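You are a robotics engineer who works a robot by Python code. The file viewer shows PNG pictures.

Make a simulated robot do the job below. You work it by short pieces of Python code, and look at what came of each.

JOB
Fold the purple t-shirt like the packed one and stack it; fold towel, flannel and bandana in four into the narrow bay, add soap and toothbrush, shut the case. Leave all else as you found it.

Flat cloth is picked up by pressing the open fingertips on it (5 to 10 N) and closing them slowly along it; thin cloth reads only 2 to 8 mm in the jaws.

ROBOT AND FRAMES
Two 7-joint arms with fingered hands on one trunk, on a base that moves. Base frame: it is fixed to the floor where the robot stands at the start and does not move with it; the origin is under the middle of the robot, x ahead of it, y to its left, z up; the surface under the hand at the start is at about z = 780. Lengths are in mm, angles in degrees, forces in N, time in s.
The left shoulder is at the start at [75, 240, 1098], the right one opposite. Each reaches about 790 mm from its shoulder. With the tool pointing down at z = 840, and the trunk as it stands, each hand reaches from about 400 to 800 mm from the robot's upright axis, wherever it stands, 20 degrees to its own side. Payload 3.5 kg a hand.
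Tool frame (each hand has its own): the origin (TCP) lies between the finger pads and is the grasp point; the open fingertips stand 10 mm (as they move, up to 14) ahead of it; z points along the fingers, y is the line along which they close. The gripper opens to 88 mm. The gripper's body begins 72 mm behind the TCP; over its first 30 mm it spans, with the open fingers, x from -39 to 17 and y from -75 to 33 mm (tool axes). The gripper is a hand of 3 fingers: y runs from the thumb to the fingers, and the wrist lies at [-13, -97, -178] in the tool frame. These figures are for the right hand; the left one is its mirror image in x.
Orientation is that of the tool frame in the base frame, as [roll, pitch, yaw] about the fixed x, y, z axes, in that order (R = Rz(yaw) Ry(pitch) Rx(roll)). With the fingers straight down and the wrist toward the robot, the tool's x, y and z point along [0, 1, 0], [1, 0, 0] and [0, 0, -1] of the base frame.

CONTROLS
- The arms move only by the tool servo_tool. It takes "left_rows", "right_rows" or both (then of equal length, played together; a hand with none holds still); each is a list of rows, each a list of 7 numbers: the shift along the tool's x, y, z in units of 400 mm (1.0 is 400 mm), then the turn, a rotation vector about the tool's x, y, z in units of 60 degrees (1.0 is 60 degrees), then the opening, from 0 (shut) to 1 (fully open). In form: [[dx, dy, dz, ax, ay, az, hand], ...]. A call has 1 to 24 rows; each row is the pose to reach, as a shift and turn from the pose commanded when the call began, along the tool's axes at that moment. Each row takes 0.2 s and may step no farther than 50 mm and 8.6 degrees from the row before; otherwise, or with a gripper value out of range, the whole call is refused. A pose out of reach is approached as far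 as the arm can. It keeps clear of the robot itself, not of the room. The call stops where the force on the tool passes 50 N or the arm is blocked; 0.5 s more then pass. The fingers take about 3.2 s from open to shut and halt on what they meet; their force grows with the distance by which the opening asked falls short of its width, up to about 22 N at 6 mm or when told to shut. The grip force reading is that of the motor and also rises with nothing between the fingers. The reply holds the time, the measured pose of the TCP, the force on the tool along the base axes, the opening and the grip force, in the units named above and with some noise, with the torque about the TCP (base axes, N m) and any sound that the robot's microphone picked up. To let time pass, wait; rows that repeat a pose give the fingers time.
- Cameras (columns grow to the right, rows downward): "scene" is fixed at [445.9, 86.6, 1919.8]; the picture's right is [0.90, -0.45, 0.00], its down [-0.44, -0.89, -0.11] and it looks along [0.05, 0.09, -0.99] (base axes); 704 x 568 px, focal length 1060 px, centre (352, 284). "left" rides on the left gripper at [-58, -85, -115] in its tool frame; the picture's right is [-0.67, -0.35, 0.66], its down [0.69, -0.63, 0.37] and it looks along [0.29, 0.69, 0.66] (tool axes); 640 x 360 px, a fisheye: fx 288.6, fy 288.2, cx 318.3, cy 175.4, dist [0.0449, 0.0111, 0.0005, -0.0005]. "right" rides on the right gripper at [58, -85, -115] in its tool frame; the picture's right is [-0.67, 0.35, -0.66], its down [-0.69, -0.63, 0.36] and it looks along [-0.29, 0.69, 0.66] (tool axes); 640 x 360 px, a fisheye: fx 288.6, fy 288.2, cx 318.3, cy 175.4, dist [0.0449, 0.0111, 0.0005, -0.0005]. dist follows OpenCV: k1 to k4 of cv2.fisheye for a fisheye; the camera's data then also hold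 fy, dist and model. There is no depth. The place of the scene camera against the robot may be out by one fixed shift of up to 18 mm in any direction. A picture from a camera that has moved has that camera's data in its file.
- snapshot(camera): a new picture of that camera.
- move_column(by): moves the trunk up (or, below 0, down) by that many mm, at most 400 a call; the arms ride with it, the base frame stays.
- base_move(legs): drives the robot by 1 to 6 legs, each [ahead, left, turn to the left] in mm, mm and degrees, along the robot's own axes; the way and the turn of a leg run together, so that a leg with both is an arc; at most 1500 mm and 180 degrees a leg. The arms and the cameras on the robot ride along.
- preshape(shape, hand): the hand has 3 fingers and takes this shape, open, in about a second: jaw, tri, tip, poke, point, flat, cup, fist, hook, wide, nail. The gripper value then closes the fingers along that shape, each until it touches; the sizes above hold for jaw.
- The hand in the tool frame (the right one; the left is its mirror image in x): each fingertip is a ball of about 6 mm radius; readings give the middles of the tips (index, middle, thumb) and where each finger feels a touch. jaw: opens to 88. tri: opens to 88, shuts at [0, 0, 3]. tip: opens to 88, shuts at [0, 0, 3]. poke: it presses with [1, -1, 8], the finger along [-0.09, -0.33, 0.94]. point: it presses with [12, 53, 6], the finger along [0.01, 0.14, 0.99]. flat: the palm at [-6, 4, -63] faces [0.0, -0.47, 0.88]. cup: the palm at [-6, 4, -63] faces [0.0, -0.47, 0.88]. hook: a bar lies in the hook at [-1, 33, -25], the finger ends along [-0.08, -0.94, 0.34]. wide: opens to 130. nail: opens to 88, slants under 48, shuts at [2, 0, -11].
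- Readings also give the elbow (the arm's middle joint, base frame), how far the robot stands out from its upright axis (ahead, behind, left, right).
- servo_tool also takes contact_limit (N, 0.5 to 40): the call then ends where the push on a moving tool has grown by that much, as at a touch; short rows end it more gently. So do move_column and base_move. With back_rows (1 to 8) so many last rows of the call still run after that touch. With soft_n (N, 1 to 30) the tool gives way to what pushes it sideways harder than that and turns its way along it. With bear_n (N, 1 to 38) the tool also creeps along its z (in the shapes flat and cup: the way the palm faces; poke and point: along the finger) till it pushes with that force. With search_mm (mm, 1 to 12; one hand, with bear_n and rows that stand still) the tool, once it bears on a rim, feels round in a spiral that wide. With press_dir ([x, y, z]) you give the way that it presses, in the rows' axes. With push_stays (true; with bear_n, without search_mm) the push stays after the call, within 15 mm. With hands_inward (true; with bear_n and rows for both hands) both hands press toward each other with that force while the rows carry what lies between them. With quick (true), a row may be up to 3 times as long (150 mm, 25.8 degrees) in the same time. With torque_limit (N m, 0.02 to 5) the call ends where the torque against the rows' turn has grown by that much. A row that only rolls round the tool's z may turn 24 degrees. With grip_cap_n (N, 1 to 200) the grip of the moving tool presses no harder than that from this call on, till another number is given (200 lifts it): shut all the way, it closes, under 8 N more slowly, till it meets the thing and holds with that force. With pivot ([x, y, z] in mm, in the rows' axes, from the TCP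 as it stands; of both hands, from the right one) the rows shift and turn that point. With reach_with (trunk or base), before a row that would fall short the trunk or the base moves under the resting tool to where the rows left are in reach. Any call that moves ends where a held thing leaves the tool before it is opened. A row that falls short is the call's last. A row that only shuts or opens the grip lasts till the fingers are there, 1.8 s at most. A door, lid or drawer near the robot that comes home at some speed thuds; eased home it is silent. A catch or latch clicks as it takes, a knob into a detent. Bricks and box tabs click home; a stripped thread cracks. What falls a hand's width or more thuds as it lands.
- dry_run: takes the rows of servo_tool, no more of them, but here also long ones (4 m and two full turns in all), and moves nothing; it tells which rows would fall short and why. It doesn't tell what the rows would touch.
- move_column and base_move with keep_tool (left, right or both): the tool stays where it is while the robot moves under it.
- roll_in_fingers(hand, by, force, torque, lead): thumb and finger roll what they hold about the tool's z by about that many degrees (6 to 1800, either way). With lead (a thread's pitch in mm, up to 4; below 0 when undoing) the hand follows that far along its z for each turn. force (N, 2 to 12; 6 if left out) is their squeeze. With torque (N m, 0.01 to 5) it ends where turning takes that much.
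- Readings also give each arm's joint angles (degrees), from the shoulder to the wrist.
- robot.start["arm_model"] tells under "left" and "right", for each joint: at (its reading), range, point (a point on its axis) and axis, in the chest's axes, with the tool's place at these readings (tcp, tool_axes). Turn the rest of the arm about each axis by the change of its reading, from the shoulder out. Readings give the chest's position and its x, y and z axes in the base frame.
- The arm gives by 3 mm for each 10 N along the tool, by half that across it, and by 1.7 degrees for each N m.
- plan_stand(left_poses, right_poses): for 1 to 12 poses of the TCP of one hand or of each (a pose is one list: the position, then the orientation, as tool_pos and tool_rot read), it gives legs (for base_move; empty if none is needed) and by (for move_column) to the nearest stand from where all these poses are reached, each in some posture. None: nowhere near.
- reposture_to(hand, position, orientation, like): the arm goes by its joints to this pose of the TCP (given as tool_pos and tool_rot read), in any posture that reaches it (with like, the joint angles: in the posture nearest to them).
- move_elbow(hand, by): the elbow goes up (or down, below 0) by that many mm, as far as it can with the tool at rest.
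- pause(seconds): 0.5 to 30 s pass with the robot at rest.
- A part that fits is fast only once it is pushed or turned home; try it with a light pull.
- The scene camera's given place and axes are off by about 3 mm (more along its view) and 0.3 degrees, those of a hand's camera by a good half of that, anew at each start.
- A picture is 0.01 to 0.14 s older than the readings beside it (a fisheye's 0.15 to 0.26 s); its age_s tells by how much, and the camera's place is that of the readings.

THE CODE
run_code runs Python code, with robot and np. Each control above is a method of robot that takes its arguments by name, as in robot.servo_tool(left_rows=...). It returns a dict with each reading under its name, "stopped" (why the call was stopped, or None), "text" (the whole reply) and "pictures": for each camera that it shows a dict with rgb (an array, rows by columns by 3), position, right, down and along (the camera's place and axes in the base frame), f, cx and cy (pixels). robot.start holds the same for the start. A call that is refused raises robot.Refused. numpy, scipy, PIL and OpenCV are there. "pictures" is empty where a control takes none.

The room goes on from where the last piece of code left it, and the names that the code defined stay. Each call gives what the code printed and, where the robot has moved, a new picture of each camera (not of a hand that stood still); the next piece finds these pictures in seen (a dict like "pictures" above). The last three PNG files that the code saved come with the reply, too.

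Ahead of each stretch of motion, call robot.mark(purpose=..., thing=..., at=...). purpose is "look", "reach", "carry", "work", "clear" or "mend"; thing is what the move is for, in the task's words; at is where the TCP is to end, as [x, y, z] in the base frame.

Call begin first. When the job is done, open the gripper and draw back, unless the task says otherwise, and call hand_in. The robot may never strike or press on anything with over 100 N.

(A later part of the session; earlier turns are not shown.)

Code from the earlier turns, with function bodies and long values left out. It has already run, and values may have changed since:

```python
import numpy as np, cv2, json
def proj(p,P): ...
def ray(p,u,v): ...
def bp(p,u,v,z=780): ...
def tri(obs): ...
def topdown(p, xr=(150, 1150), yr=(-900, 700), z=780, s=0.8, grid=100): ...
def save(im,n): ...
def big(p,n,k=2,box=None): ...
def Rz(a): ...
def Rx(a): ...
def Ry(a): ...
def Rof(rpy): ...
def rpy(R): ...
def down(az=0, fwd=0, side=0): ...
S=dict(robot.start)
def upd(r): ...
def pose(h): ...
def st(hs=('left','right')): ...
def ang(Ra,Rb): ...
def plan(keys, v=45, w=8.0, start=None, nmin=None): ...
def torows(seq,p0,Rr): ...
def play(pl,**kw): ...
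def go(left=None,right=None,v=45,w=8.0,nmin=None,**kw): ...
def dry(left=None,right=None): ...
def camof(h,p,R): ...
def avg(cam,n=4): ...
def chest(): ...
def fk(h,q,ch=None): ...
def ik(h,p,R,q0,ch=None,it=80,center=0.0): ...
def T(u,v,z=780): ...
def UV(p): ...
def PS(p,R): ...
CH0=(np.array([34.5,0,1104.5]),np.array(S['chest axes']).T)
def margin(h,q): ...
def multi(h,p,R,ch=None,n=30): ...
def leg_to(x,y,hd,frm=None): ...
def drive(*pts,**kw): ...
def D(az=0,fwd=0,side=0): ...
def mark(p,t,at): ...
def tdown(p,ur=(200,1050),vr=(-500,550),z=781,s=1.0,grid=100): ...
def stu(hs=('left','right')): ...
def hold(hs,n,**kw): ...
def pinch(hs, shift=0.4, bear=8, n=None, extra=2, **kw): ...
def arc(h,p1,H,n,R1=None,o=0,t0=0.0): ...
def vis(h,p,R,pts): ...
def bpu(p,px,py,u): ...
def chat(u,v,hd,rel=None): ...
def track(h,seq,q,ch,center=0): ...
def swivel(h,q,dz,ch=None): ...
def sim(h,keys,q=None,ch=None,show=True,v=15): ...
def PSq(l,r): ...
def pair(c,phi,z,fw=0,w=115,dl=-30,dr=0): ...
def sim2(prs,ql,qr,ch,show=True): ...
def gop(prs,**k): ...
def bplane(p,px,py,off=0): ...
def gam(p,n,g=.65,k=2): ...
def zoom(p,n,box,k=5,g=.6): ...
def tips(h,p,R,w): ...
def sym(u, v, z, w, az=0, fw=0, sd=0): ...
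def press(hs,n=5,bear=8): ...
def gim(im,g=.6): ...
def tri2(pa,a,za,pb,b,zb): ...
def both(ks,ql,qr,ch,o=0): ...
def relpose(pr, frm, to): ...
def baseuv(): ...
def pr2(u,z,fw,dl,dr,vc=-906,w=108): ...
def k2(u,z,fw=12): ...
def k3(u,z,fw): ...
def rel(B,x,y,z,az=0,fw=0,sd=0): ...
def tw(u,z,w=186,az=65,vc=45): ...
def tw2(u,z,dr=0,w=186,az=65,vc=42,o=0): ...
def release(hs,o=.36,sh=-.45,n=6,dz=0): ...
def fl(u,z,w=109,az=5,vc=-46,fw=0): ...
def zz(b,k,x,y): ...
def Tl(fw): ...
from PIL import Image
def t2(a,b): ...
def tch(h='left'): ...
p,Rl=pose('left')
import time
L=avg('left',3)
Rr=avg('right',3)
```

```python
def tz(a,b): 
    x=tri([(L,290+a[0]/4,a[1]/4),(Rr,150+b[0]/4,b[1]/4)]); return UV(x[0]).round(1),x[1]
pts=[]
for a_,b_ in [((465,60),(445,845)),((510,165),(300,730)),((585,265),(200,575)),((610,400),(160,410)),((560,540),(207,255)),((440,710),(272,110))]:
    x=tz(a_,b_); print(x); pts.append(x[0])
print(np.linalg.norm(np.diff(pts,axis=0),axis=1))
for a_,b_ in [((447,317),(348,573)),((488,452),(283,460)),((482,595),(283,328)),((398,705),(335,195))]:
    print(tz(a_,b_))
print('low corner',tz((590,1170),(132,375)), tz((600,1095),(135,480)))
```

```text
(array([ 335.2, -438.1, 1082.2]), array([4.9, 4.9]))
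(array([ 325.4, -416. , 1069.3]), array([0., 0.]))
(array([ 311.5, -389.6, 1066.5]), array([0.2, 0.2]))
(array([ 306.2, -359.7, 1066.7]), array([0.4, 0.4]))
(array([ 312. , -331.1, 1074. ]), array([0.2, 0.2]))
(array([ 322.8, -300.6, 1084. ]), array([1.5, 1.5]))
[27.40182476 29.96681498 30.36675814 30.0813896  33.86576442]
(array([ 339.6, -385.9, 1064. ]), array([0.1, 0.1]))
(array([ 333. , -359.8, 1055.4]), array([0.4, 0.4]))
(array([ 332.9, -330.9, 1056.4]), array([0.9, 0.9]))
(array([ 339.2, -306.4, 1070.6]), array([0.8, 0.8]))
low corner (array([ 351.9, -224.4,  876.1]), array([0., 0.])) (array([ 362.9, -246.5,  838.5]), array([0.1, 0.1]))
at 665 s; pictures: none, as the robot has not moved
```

```python
sc=seen['scene'] if 'scene' in seen else avg('scene',1)
for px in [(0,0),(704,0),(704,568),(0,568),(245,568),(480,568)]: print(px,UV(bp(sc,*px,780)).round())
B=(-116,-60,0); ch=chat(*B,CH0)
vc=-60; w=113
ks=[sym(330,vc,1090,w,45,-8),sym(340,vc,1065,w,45,-8),sym(470,vc,985,w,45,-5),sym(600,vc,890,w,40,0),sym(590,vc,905,w,40,0),sym(500,vc,880,w,45,0),sym(430,vc,820,w,45,0),sym(415,vc,797,w,45,0)]
ql,qr=both(ks,S['left_joint angles'],S['right_joint angles'],ch)
```

```text
(0, 0) [391. 600. 780.]
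(704, 0) [1028.  144.  780.]
(704, 568) [ 651. -346.  780.]
(0, 568) [ 49.  84. 780.]
(245, 568) [258. -65. 780.]
(480, 568) [ 459. -209.  780.]
  left [ 330.   53. 1090.] q [128.  78. -92. 117. 132. -67.  40.] err 0 elb [ 145.  375. 1270.] minz 1270 wr [ 296.  131. 1274.]
  left [ 340.   53. 1065.] q [124.  77. -93. 117. 128. -63.  39.] err 0 elb [ 153.  374. 1261.] minz 1261 wr [ 306.  130. 1249.]
  left [470.  53. 985.] q [109.  61. -92.  91. 122. -55.  20.] err 0 elb [ 221.  329. 1205.] minz 1205 wr [ 426.  131. 1167.]
  left [600.  53. 890.] q [ 96.  38. -87.  48. 124. -51.  -2.] err 0 elb [ 273.  237. 1113.] minz 1113 wr [ 534.  125. 1068.]
  left [590.  53. 905.] q [ 98.  41. -88.  54. 122. -50.   2.] err 0 elb [ 270.  251. 1127.] minz 1120 wr [ 524.  125. 1083.]
  left [500.  53. 880.] q [100.  55. -97.  86. 106. -38.  17.] err 0 elb [ 242.  315. 1152.] minz 1132 wr [ 440.  130. 1058.]
  left [430.  53. 820.] q [  96.   59. -102.  103.   75.  -31.   43.] err 0 elb [ 230.  338. 1137.] minz 1137 wr [370. 130. 998.]
  left [415.  53. 797.] q [  91.   59. -101.  105.   67.  -32.   49.] err 0 elb [ 228.  343. 1120.] minz 1120 wr [356. 131. 975.]
  right [ 330. -173. 1090.] q [104.  74. -61. 117. 129. -84.  52.] err 0 elb [ 177. -503. 1206.] minz 1207 wr [ 296. -250. 1274.]
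  right [ 340. -173. 1065.] q [100.  73. -62. 117. 124. -81.  51.] err 0 elb [ 182. -504. 1193.] minz 1193 wr [ 306. -250. 1249.]
  right [ 470. -173.  985.] q [ 91.  58. -63.  91. 112. -75.  30.] err 0 elb [ 231. -459. 1131.] minz 1131 wr [ 426. -250. 1167.]
  right [ 600. -173.  890.] q [ 87.  35. -62.  47. 104. -63.   4.] err 0 elb [ 270. -359. 1073.] minz 1073 wr [ 534. -245. 1068.]
  right [ 590. -173.  905.] q [ 87.  38. -62.  54. 104. -64.   8.] err 0 elb [ 268. -375. 1080.] minz 1076 wr [ 524. -245. 1083.]
  right [ 500. -173.  880.] q [ 80.  52. -65.  86.  95. -60.  22.] err 0 elb [ 234. -450. 1071.] minz 1071 wr [ 440. -251. 1058.]
  right [ 430. -173.  820.] q [ 71.  57. -68. 102.  79. -55.  35.] err 0 elb [ 206. -482. 1043.] minz 1043 wr [ 370. -251.  998.]
  right [ 415. -173.  797.] q [ 68.  56. -68. 104.  73. -53.  38.] err 0 elb [ 199. -485. 1030.] minz 1030 wr [ 355. -250.  975.]
at 665 s; pictures: none, as the robot has not moved
```

```python
mark('carry','bandana',T(335,-30,1090))
r=drive((-116,-90,0))
B=baseuv(); print(B)
vc=-30
r=gop([sym(335,vc,1090,112,45,-7)],v=20)
stu()
time.sleep(1.5)
L=avg('left',3); Rr=avg('right',3); sc=avg('scene',2)
gam(L,'L.png',0.8); gam(Rr,'R.png',0.8)
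```

```text
base uv [-112.9  -91.8] -0.2 None
(np.float64(-112.9), np.float64(-91.8), -0.1999999999999993)
t 668.5 stopped None
  left uvz [ 335.1   80.3 1090.4] az -45.1 z [-0.12 -0.02 -0.99] F [-1.1, -4.0, 3.6] w 4.1 g 21.6 q [126  88 -91 118 136 -70  31] elb [ 108.  376. 1251.]
  right uvz [ 334.7 -143.  1090.2] az 45.0 z [-0.12 -0.02 -0.99] F [0.5, -1.2, -0.1] w 5.4 g 22.1 q [109  62 -64 114 123 -84  61] elb [ 213. -491. 1215.]
at 671 s; pictures: scene, right, left, L.png, R.png
```

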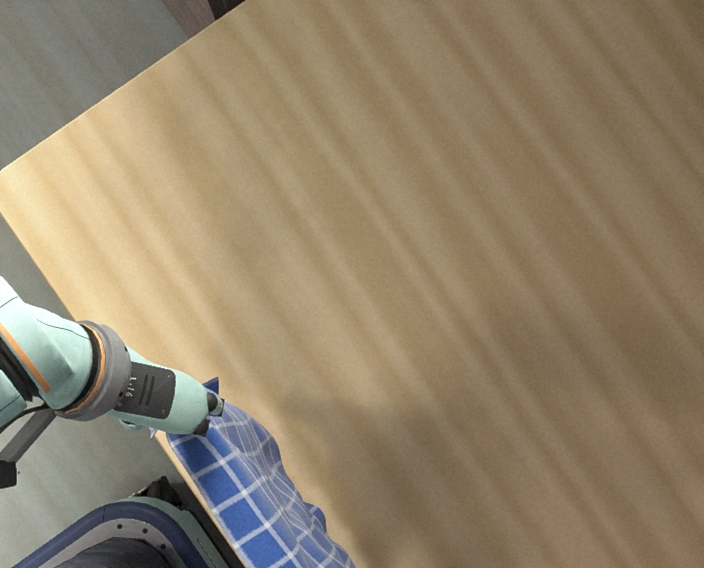

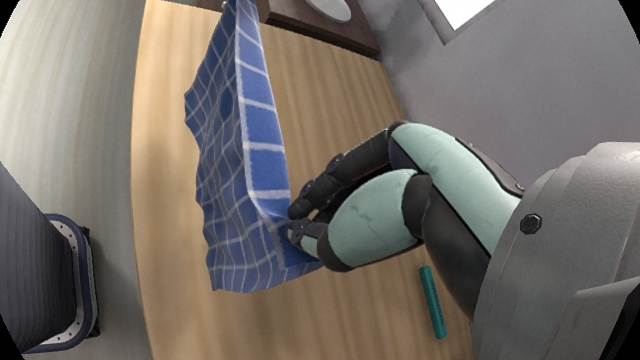

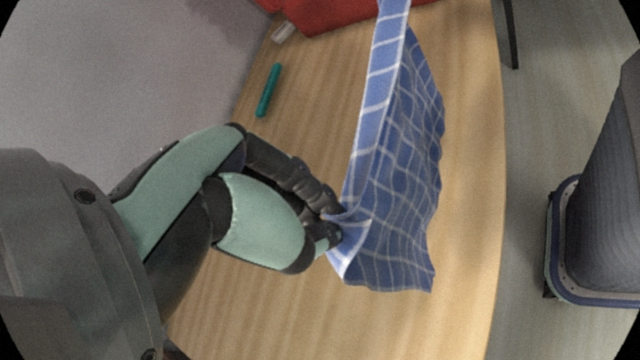

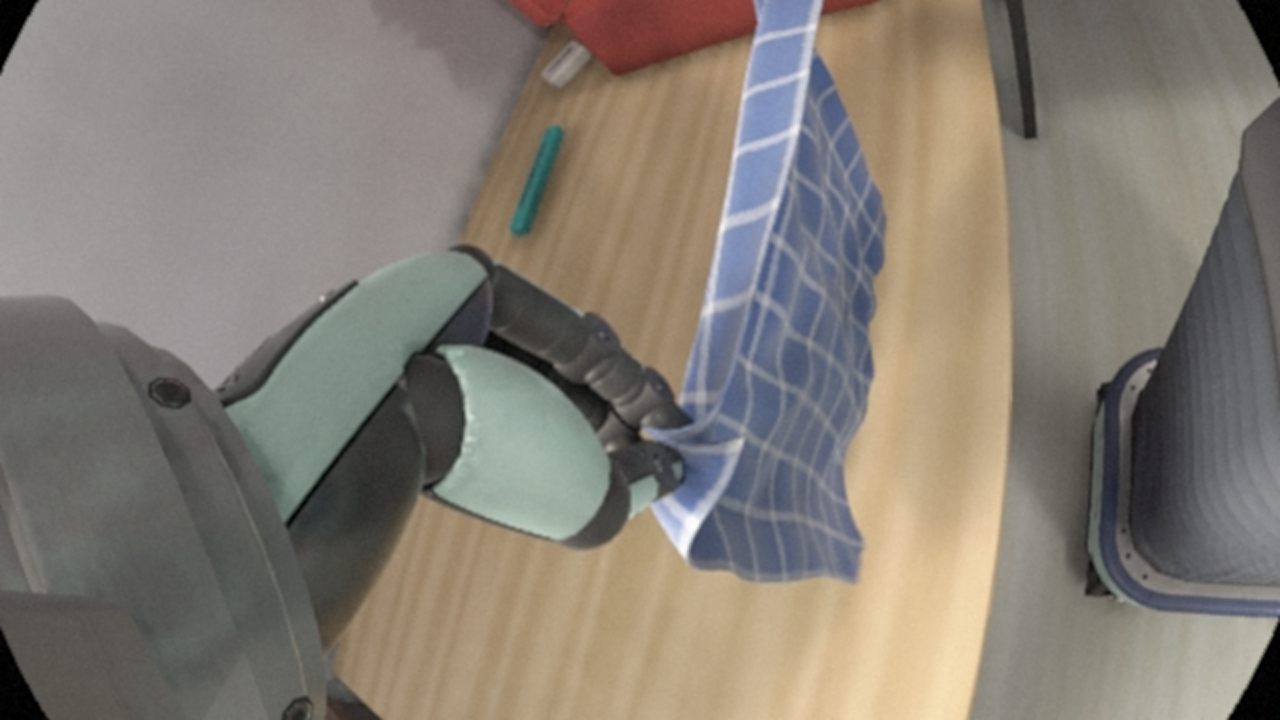

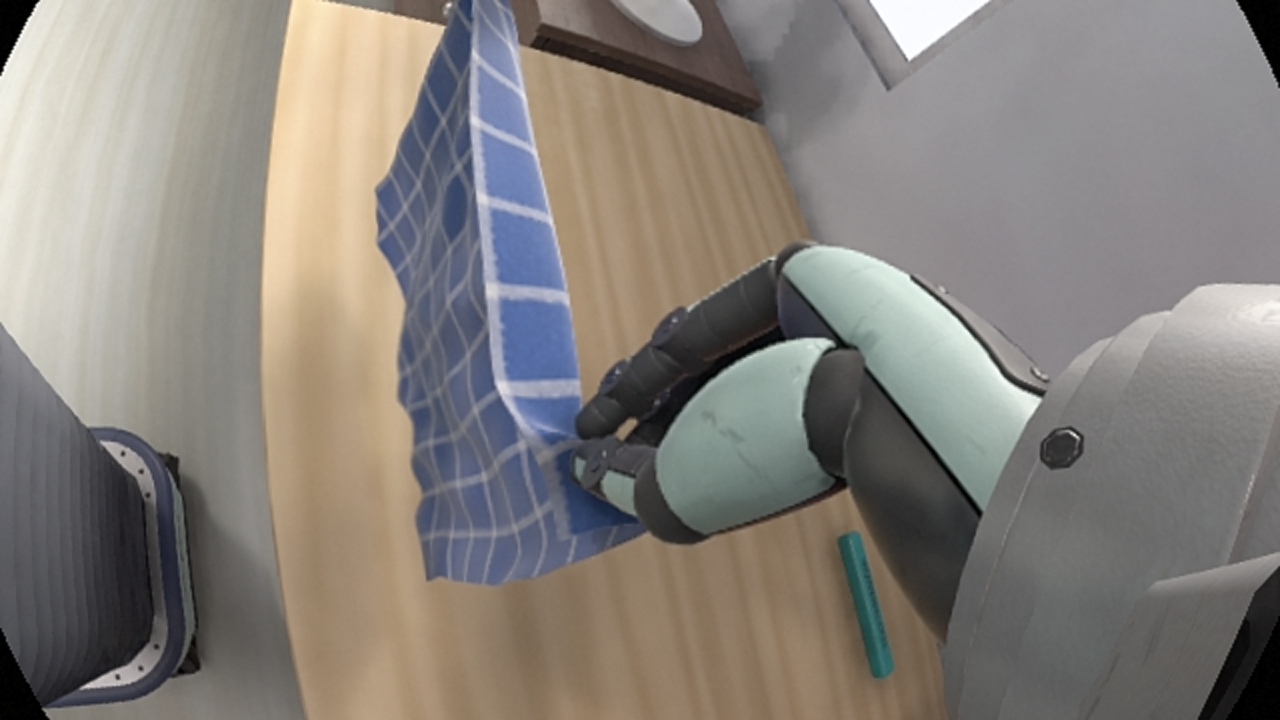

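```python
def t2(a,b): 
    x=tri([(L,a[0]/2,a[1]/2),(Rr,b[0]/2,b[1]/2)]); return UV(x[0]).round(1),x[1]
print(t2((856,582),(375,190)), t2((885,218),(428,580)))
SOAP_L3=L; SOAP_R3=Rr
```

```text
(array([335.4, 107.9, 858.7]), array([0.1, 0.1])) (array([ 353.3, -170.7,  820.7]), array([1.6, 1.6]))
at 671 s; pictures: none, as the robot has not moved
```

```python
mark('work','bandana',T(610,-30,850))
w=110
r=gop([sym(352,vc,1050,w,45,-7),sym(480,vc,962,w,45,-5),sym(610,vc,850,w,42,0)],v=20)
stu()
L=avg('left',3); Rr=avg('right',3); sc=avg('scene',2)
gam(L,'L.png',0.8); gam(Rr,'R.png',0.8)
Image.fromarray(np.hstack([tdown(x,(300,700),(-250,190),782,1.3,50) for x in (L,Rr,sc)])).save('td.png')
```

```text
t 675.8 stopped None
  left uvz [609.3  80.5 849.2] az -42.1 z [-0. -0. -1.] F [-1.9, -2.3, 1.4] w 2.0 g 22.1 q [ 90  40 -82  42 129 -53 -17] elb [ 267.  223. 1084.]
  right uvz [ 612.3 -138.7  848.2] az 42.4 z [-0. -0. -1.] F [1.0, -0.1, 1.2] w 5.4 g 22.1 q [ 90  17 -59  25 103 -60  -8] elb [ 273. -304. 1060.]
at 676 s; pictures: scene, right, left, L.png, R.png, td.png
```

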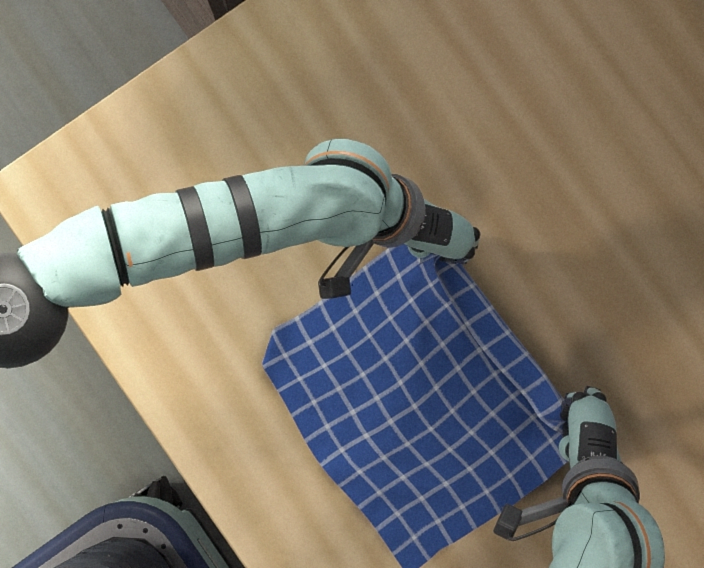

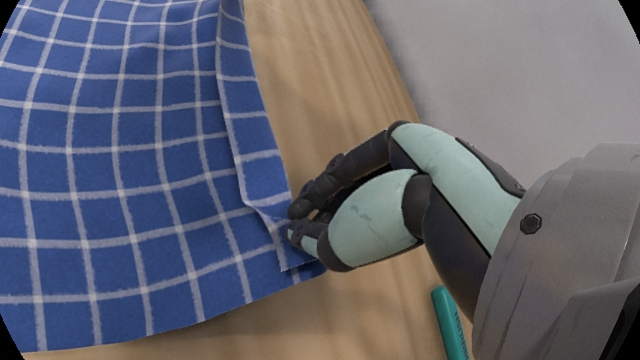

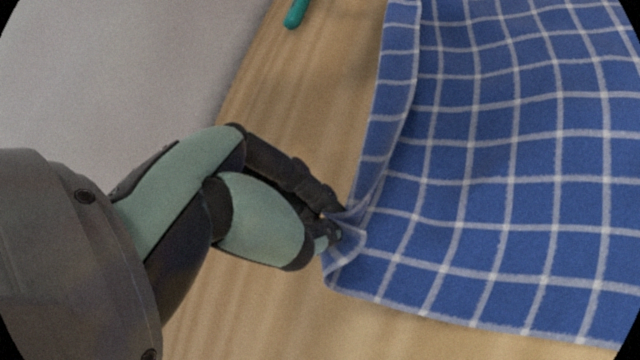

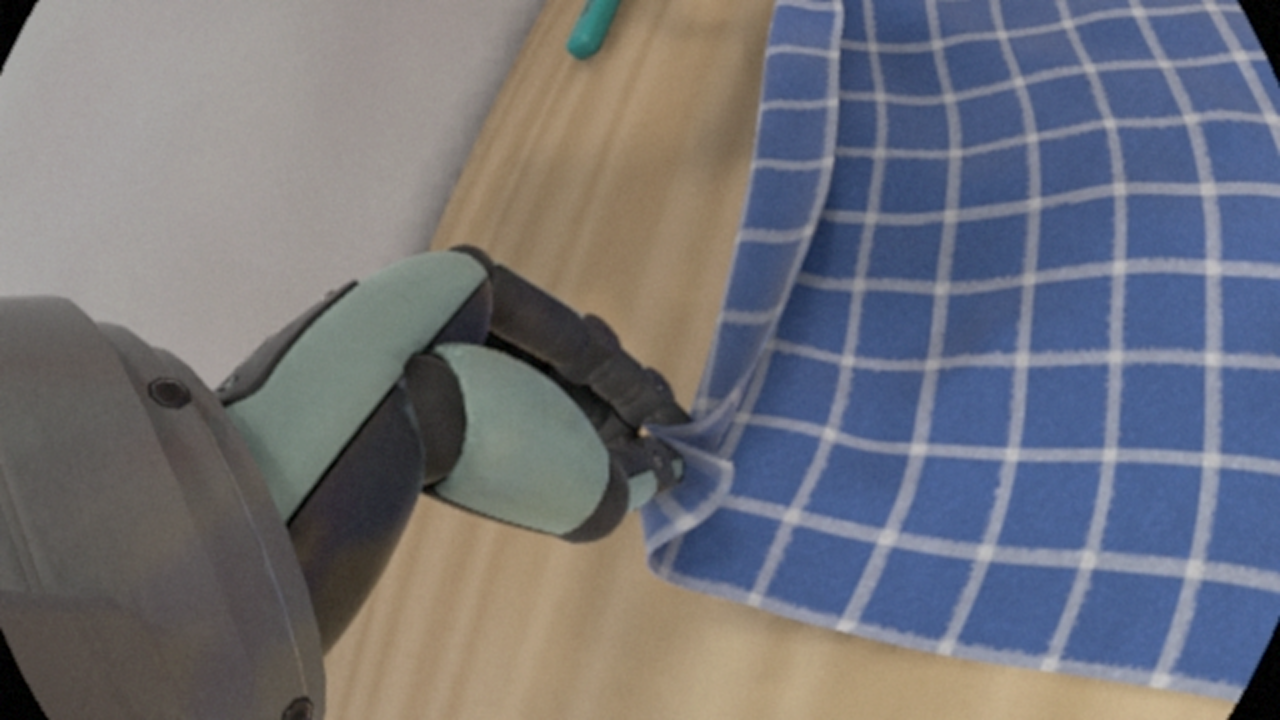

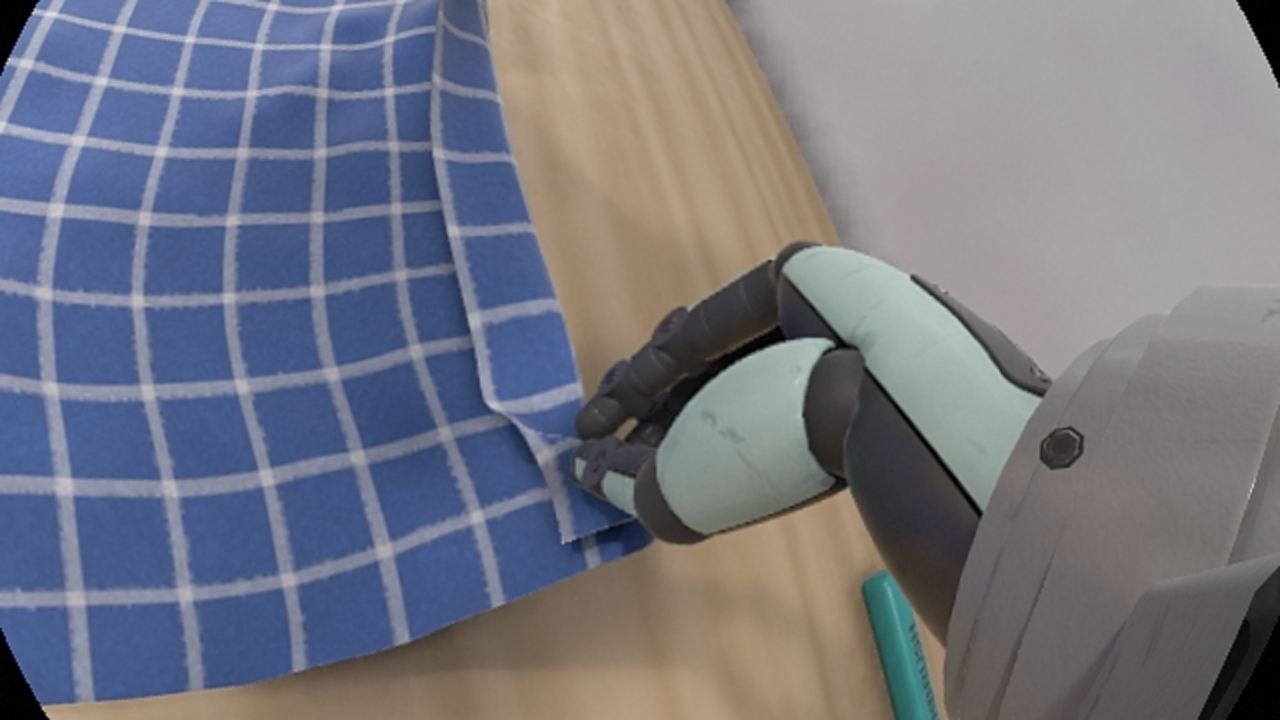

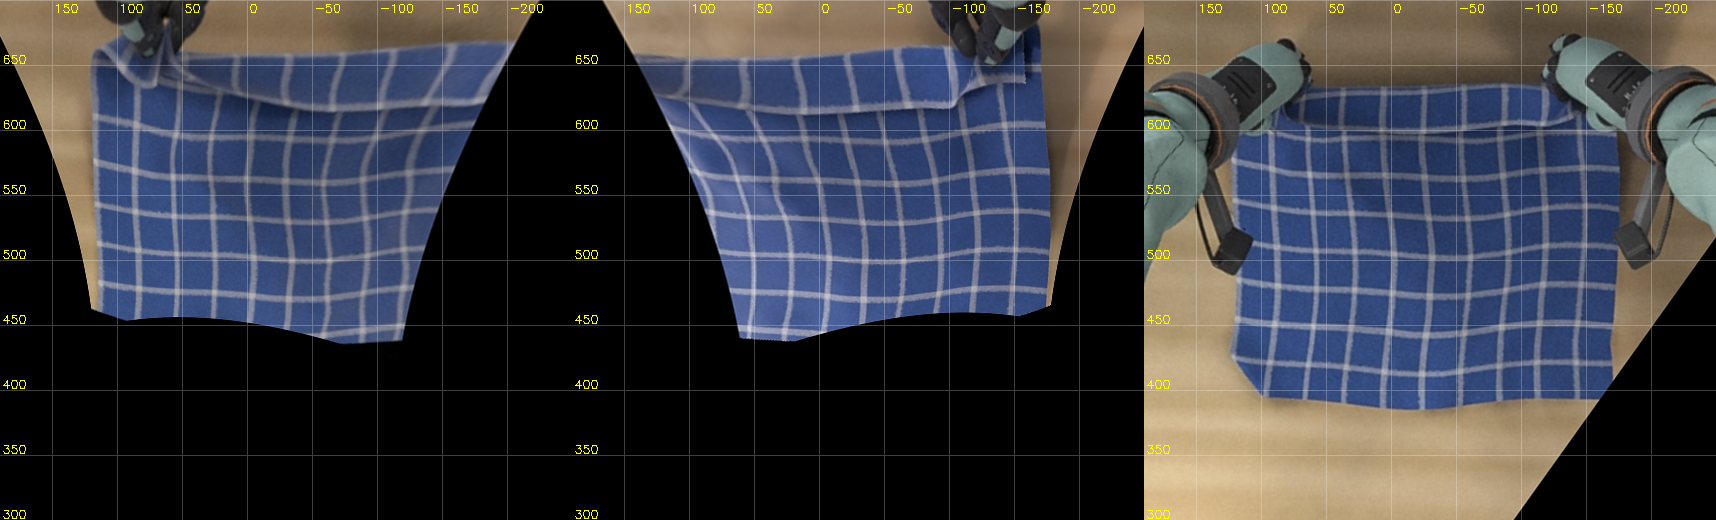

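```python
mark('work','bandana',T(420,-29,797))
vc=-29; w=110
r=gop([sym(575,vc,882,w,43,0),sym(510,vc,882,w,45,0),sym(450,vc,838,w,45,0),sym(421,vc,802,w,45,0)],v=20)
stu()
L=avg('left',3); Rr=avg('right',3); sc=avg('scene',2)
gam(L,'L.png',0.8); gam(Rr,'R.png',0.8)
Image.fromarray(np.hstack([tdown(x,(330,600),(-220,160),785,1.6,50) for x in (L,Rr,sc)])).save('td.png')
```

```text
t 679.6 stopped None
  left uvz [421.   81.  801.7] az -44.8 z [-0. -0. -1.] F [-1.5, -0.8, 2.6] w 2.0 g 21.4 q [  92   68 -104  106   78  -26   32] elb [ 200.  343. 1135.]
  right uvz [ 418.4 -139.6  802.6] az 45.0 z [-0.  0. -1.] F [0.7, 0.1, 1.6] w 5.4 g 22.2 q [ 74  47 -71 102  70 -58  48] elb [ 231. -474. 1027.]
at 680 s; pictures: scene, right, left, L.png, R.png, td.png
```

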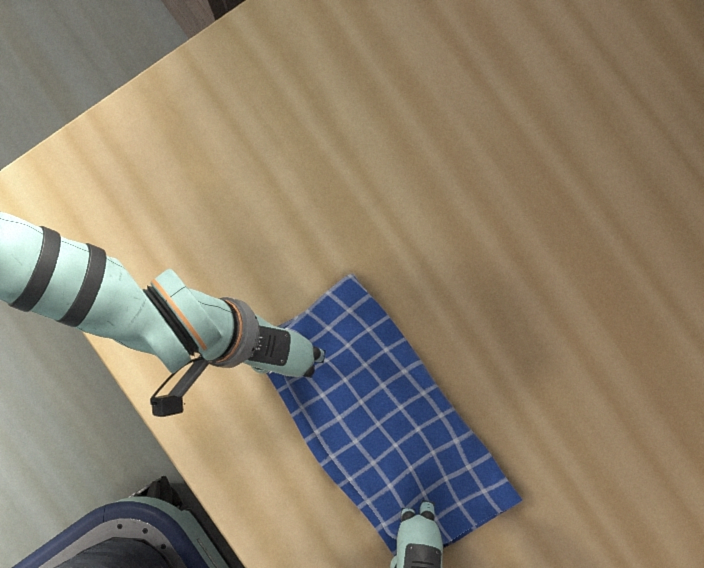

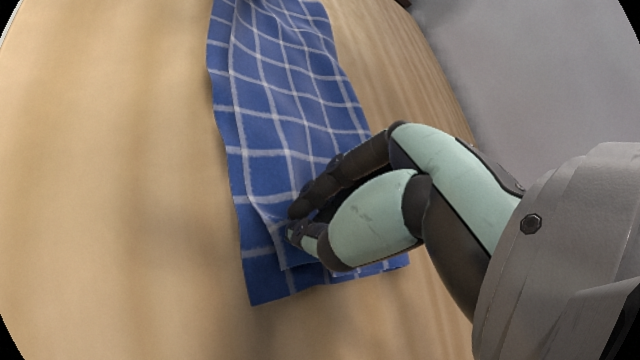

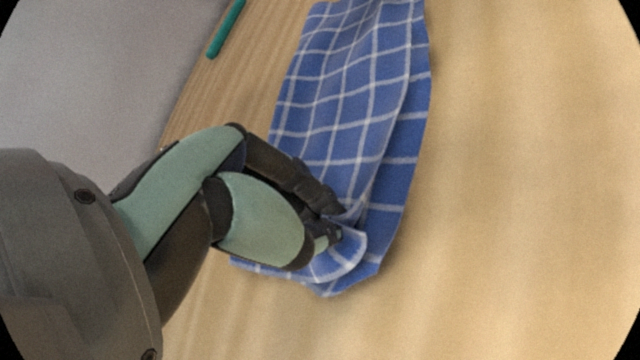

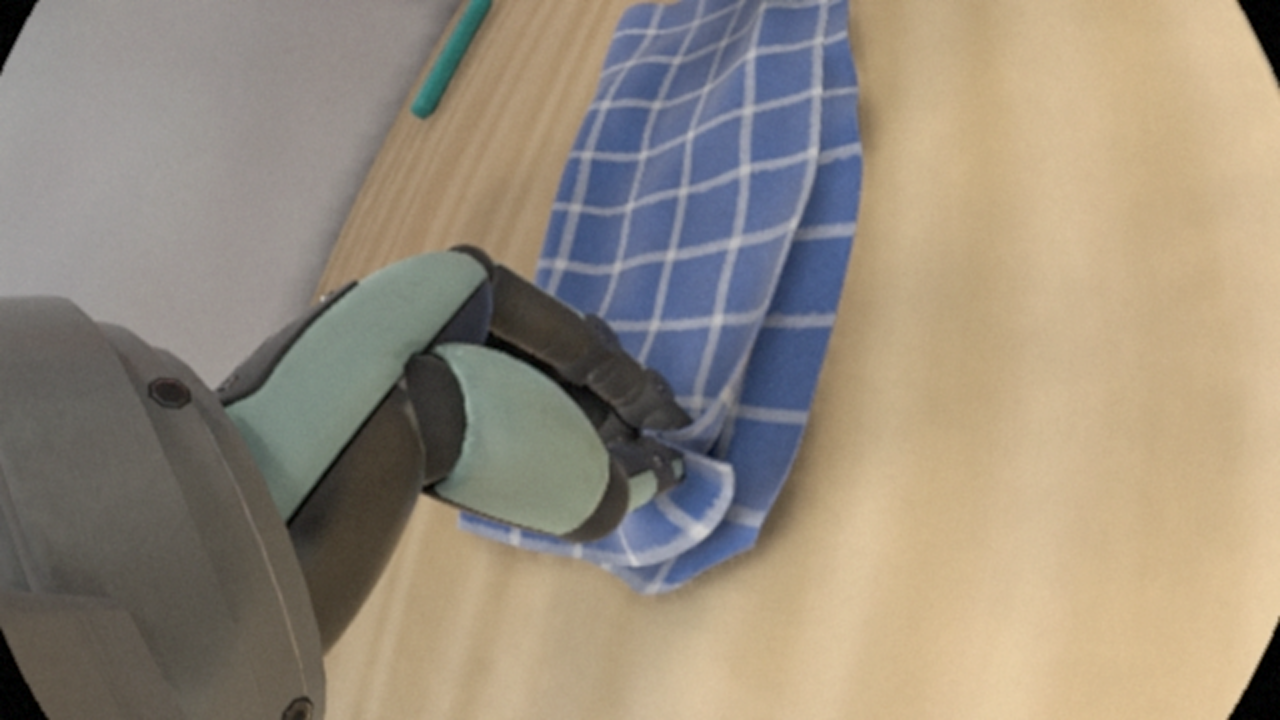

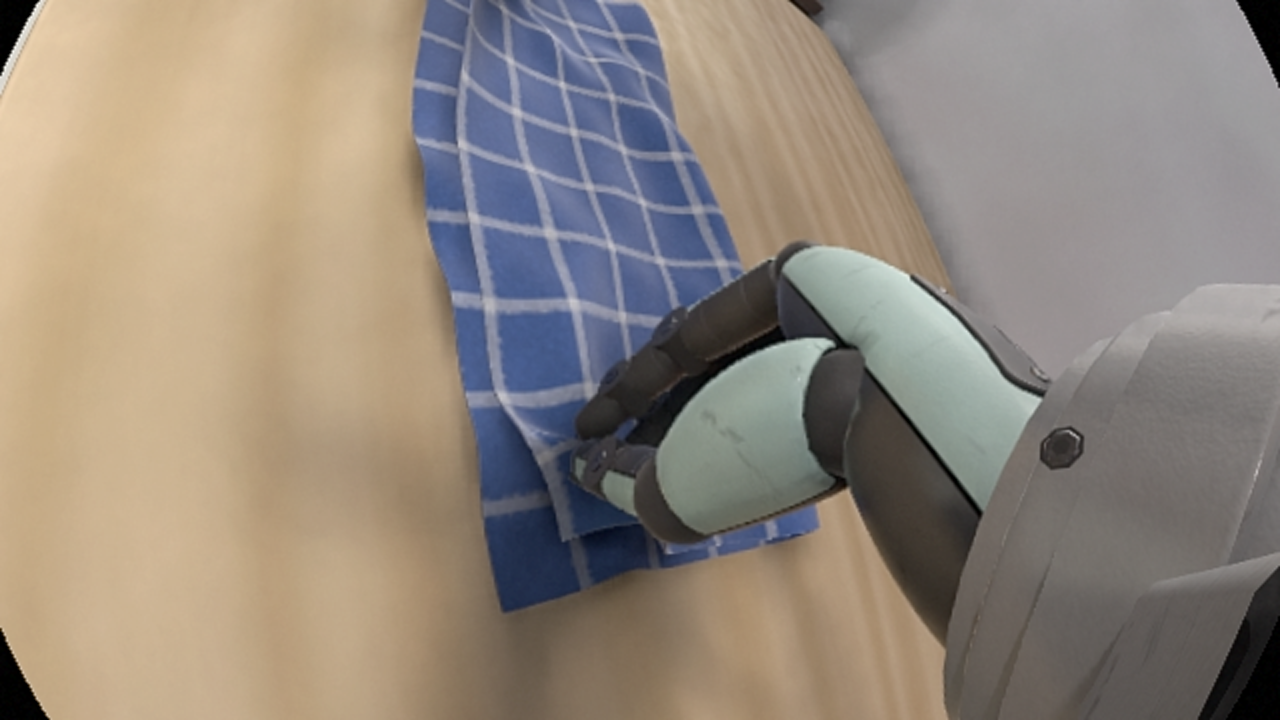

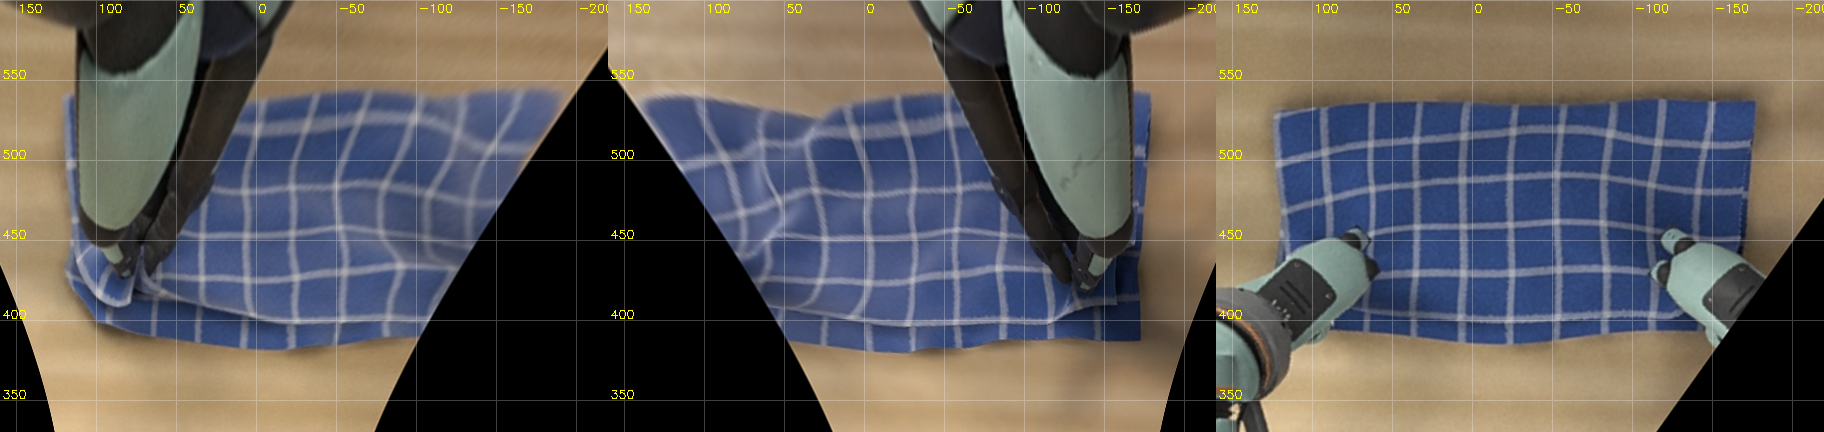

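```python
r=gop([sym(411,vc,798,111,45,0)],nmin=[2])
mark('clear','bandana',T(410,-29,860))
r=release(['left','right'],o=.33,sh=-.4,n=6)
pl,Rl=pose('left'); pr,Rr_=pose('right')
r=go(left=[(pl+[0,0,35],Rl,.33),(T(400,110,900),D(-45),.33)],right=[(pr+[0,0,35],Rr_,.36),(T(440,-85,875),D(70),.52)],v=30)
stu()
L=avg('left',3); Rr=avg('right',3); sc=avg('scene',2)
gam(L,'L.png',0.8); gam(Rr,'R.png',0.8)
Image.fromarray(np.hstack([tdown(x,(330,600),(-220,160),785,1.6,50) for x in (L,Rr,sc)])).save('td.png')
```

```text
t 683.9 stopped None
  left uvz [399.7 110.1 900.7] az -45.2 z [ 0.  0. -1.] F [-2.4, -1.7, 3.3] w 26.2 g 0.0 q [ 103   82 -102  116   98  -36   21] elb [ 148.  377. 1188.]
  right uvz [439.7 -84.6 875.1] az 69.8 z [ 0. -0. -1.] F [1.2, -0.9, 1.0] w 44.9 g 0.0 q [ 85  40 -68  87 102 -62   9] elb [ 260. -422. 1063.]
at 684 s; pictures: scene, right, left, L.png, R.png, td.png
```

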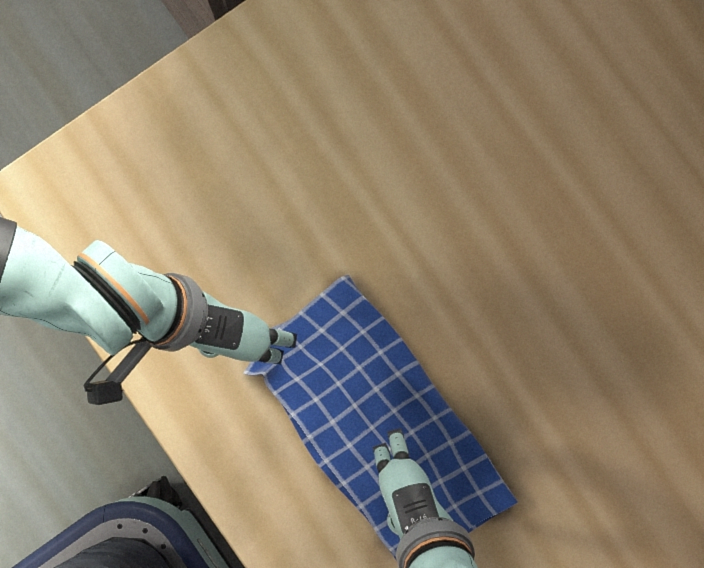

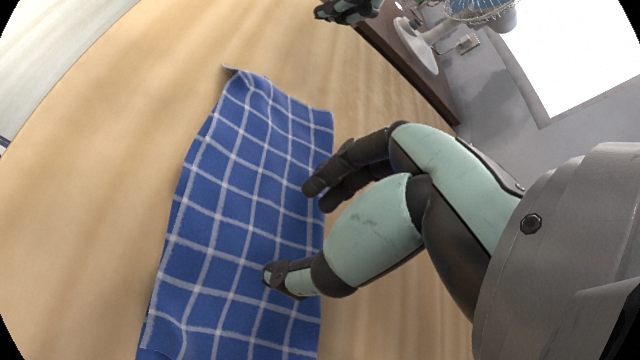

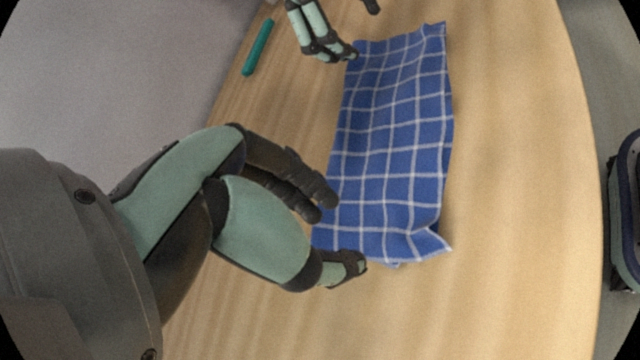

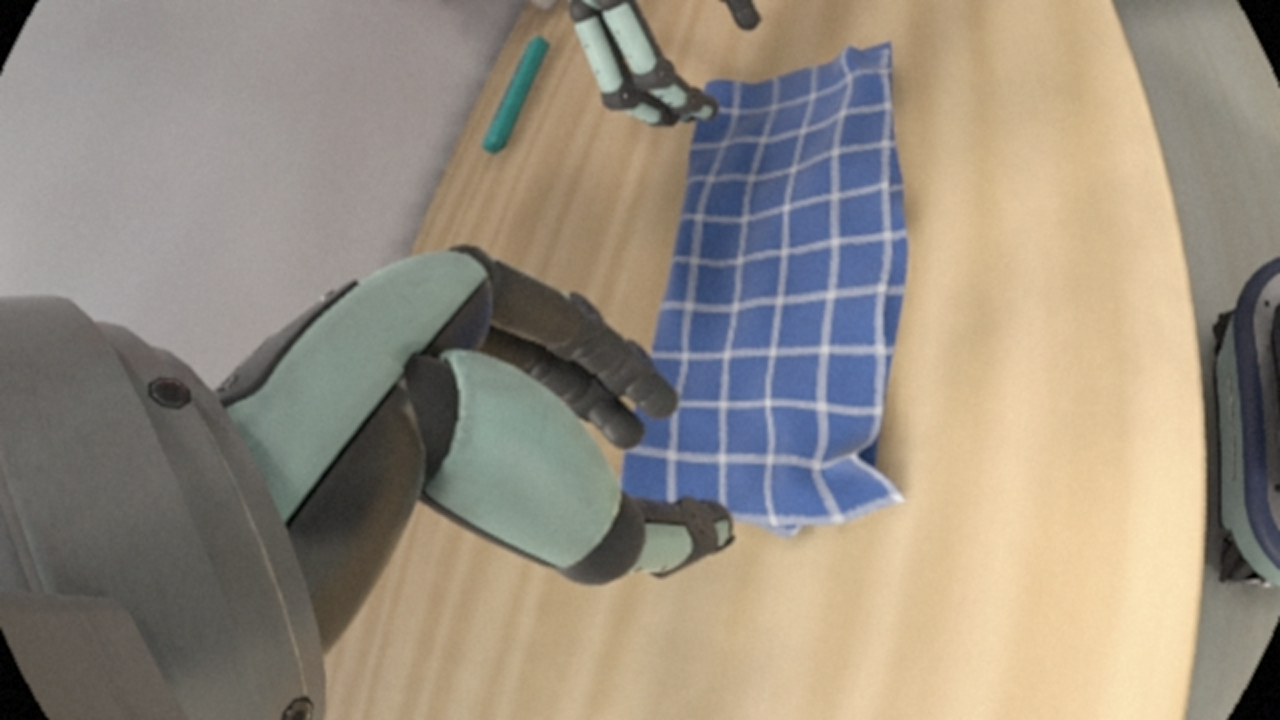

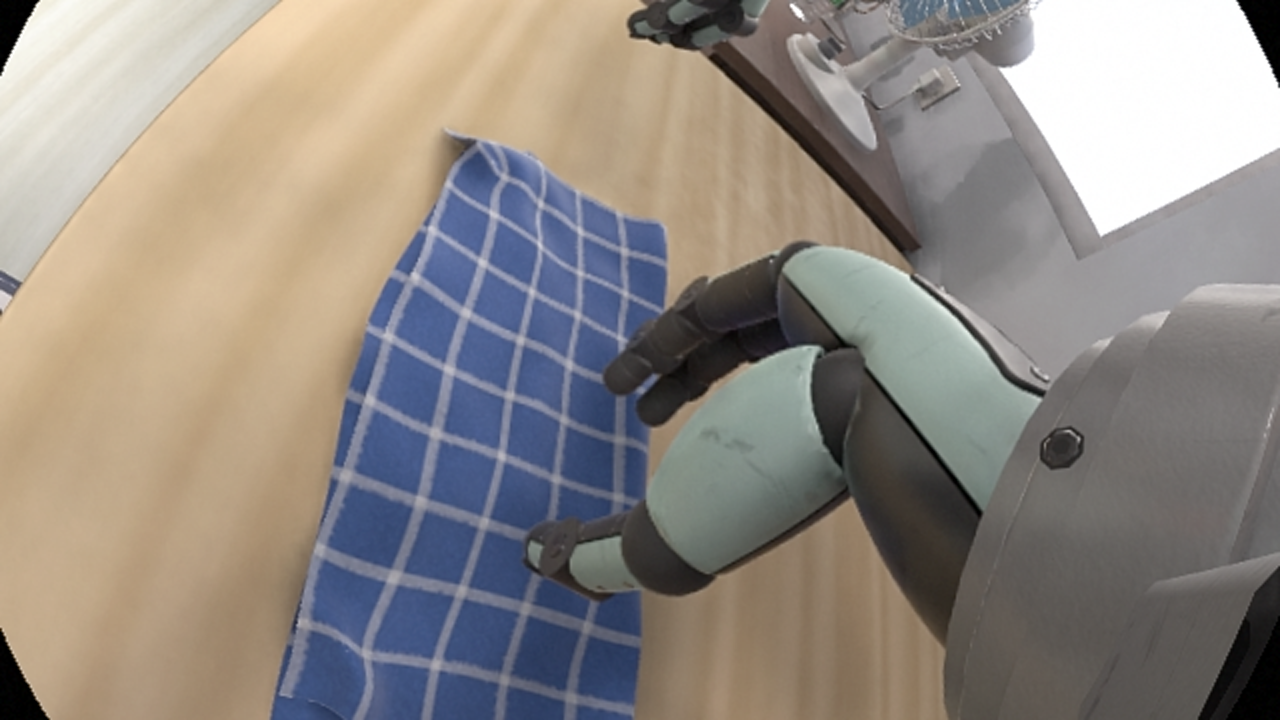

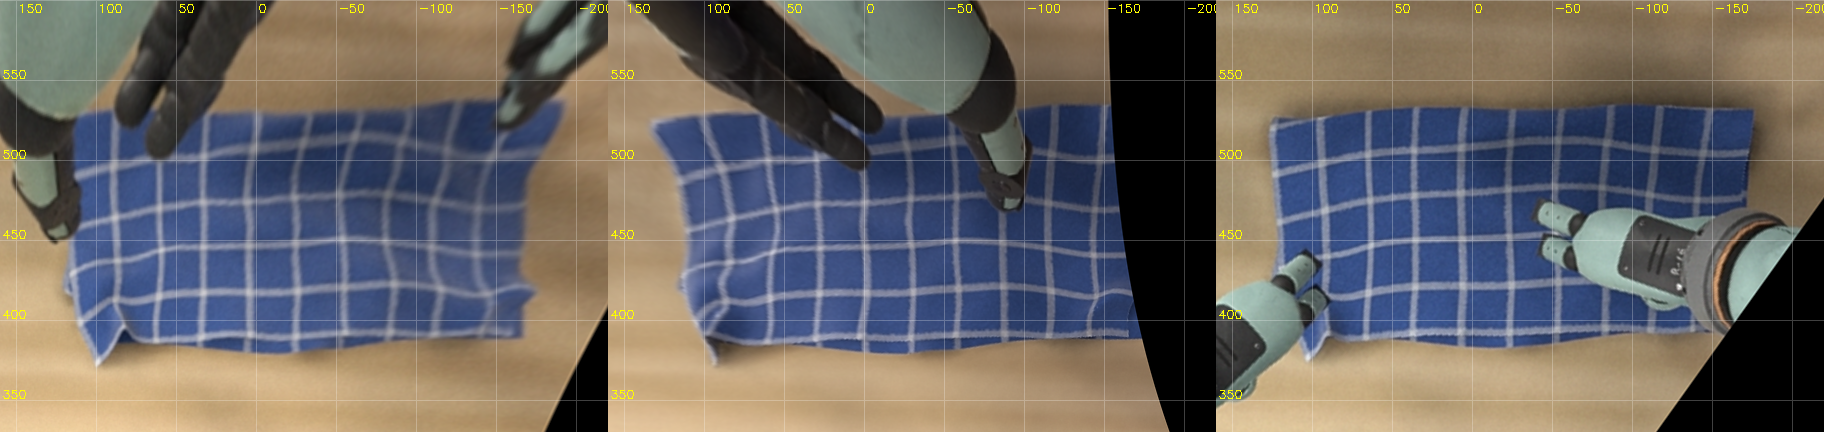

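```python
mark('reach','bandana',T(458,-26,792))
r=go(right=[(T(458,-28,825),D(89,0.5),.52),(T(458,-26,794),D(89,0.5),.52)],v=35); stu(['right'])
r=press(['right'],8,10); stu(['right']); tch('right')
L=avg('left',3); Rr=avg('right',3)
gam(L,'L.png',0.8); gam(Rr,'R.png',0.8)
```

```text
t 685.2 stopped None
  right uvz [458.6 -26.6 793.2] az 89.2 z [ 0.  0. -1.] F [0.7, -0.3, 1.4] w 45.2 g 0.1 q [ 80  18 -63  55 114 -68 -30] elb [ 261. -324. 1008.]
t 687.0 stopped None
  right uvz [458.5 -25.8 790.7] az 89.2 z [ 0.    0.01 -1.  ] F [0.2, -0.5, 10.1] w 45.2 g 0.1 q [ 80  18 -63  54 114 -67 -31] elb [ 260. -323. 1006.]
[] [0.43, -0.34, 7.91]
at 687 s; pictures: scene, right, L.png, R.png
```

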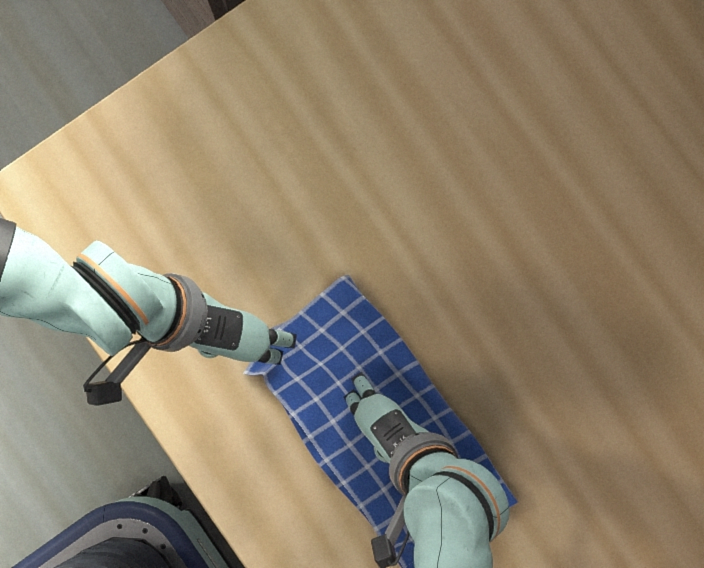

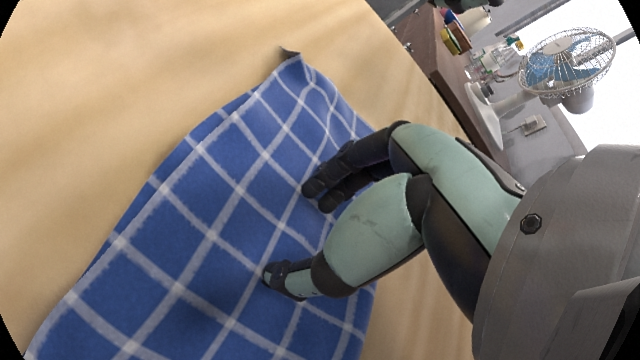

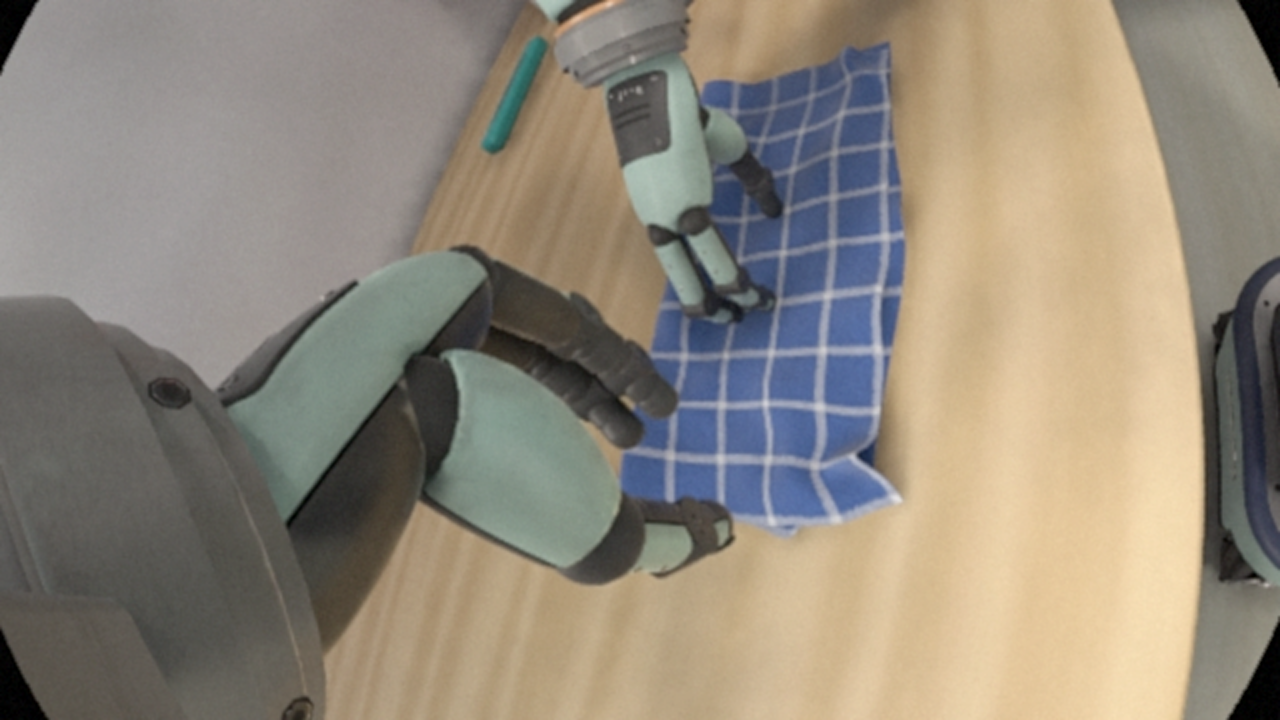

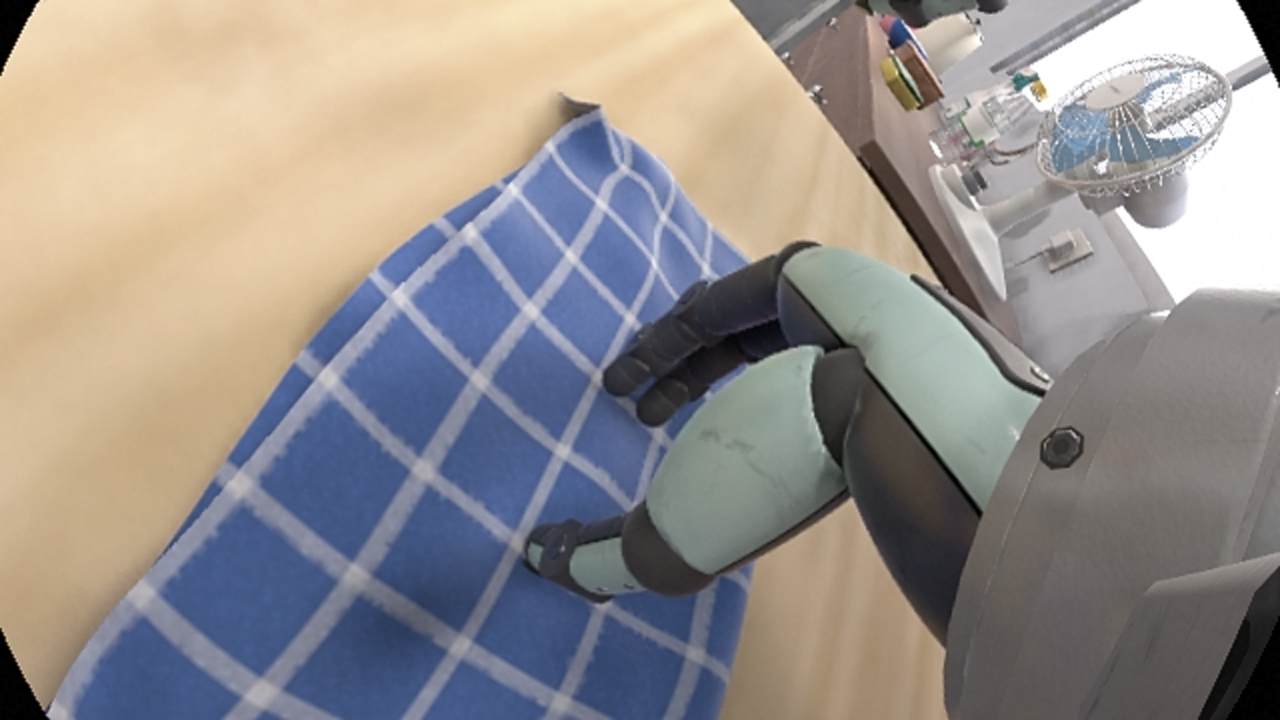

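```python
mark('work','bandana',T(458,-26,791))
r=pinch(['right'],0.0,10,n=13); stu(['right']); tch('right')
L=avg('left',3); Rr=avg('right',3)
gam(L,'L.png',0.8); gam(Rr,'R.png',0.8)
```

```text
t 692.7 stopped None
  right uvz [457.6 -25.4 790.4] az 89.2 z [ 0.    0.01 -1.  ] F [0.4, -2.1, 11.5] w 7.1 g 21.6 q [ 80  18 -63  54 114 -68 -31] elb [ 260. -322. 1006.]
[] [1.35, -0.64, 10.02]
at 693 s; pictures: scene, right, L.png, R.png
```

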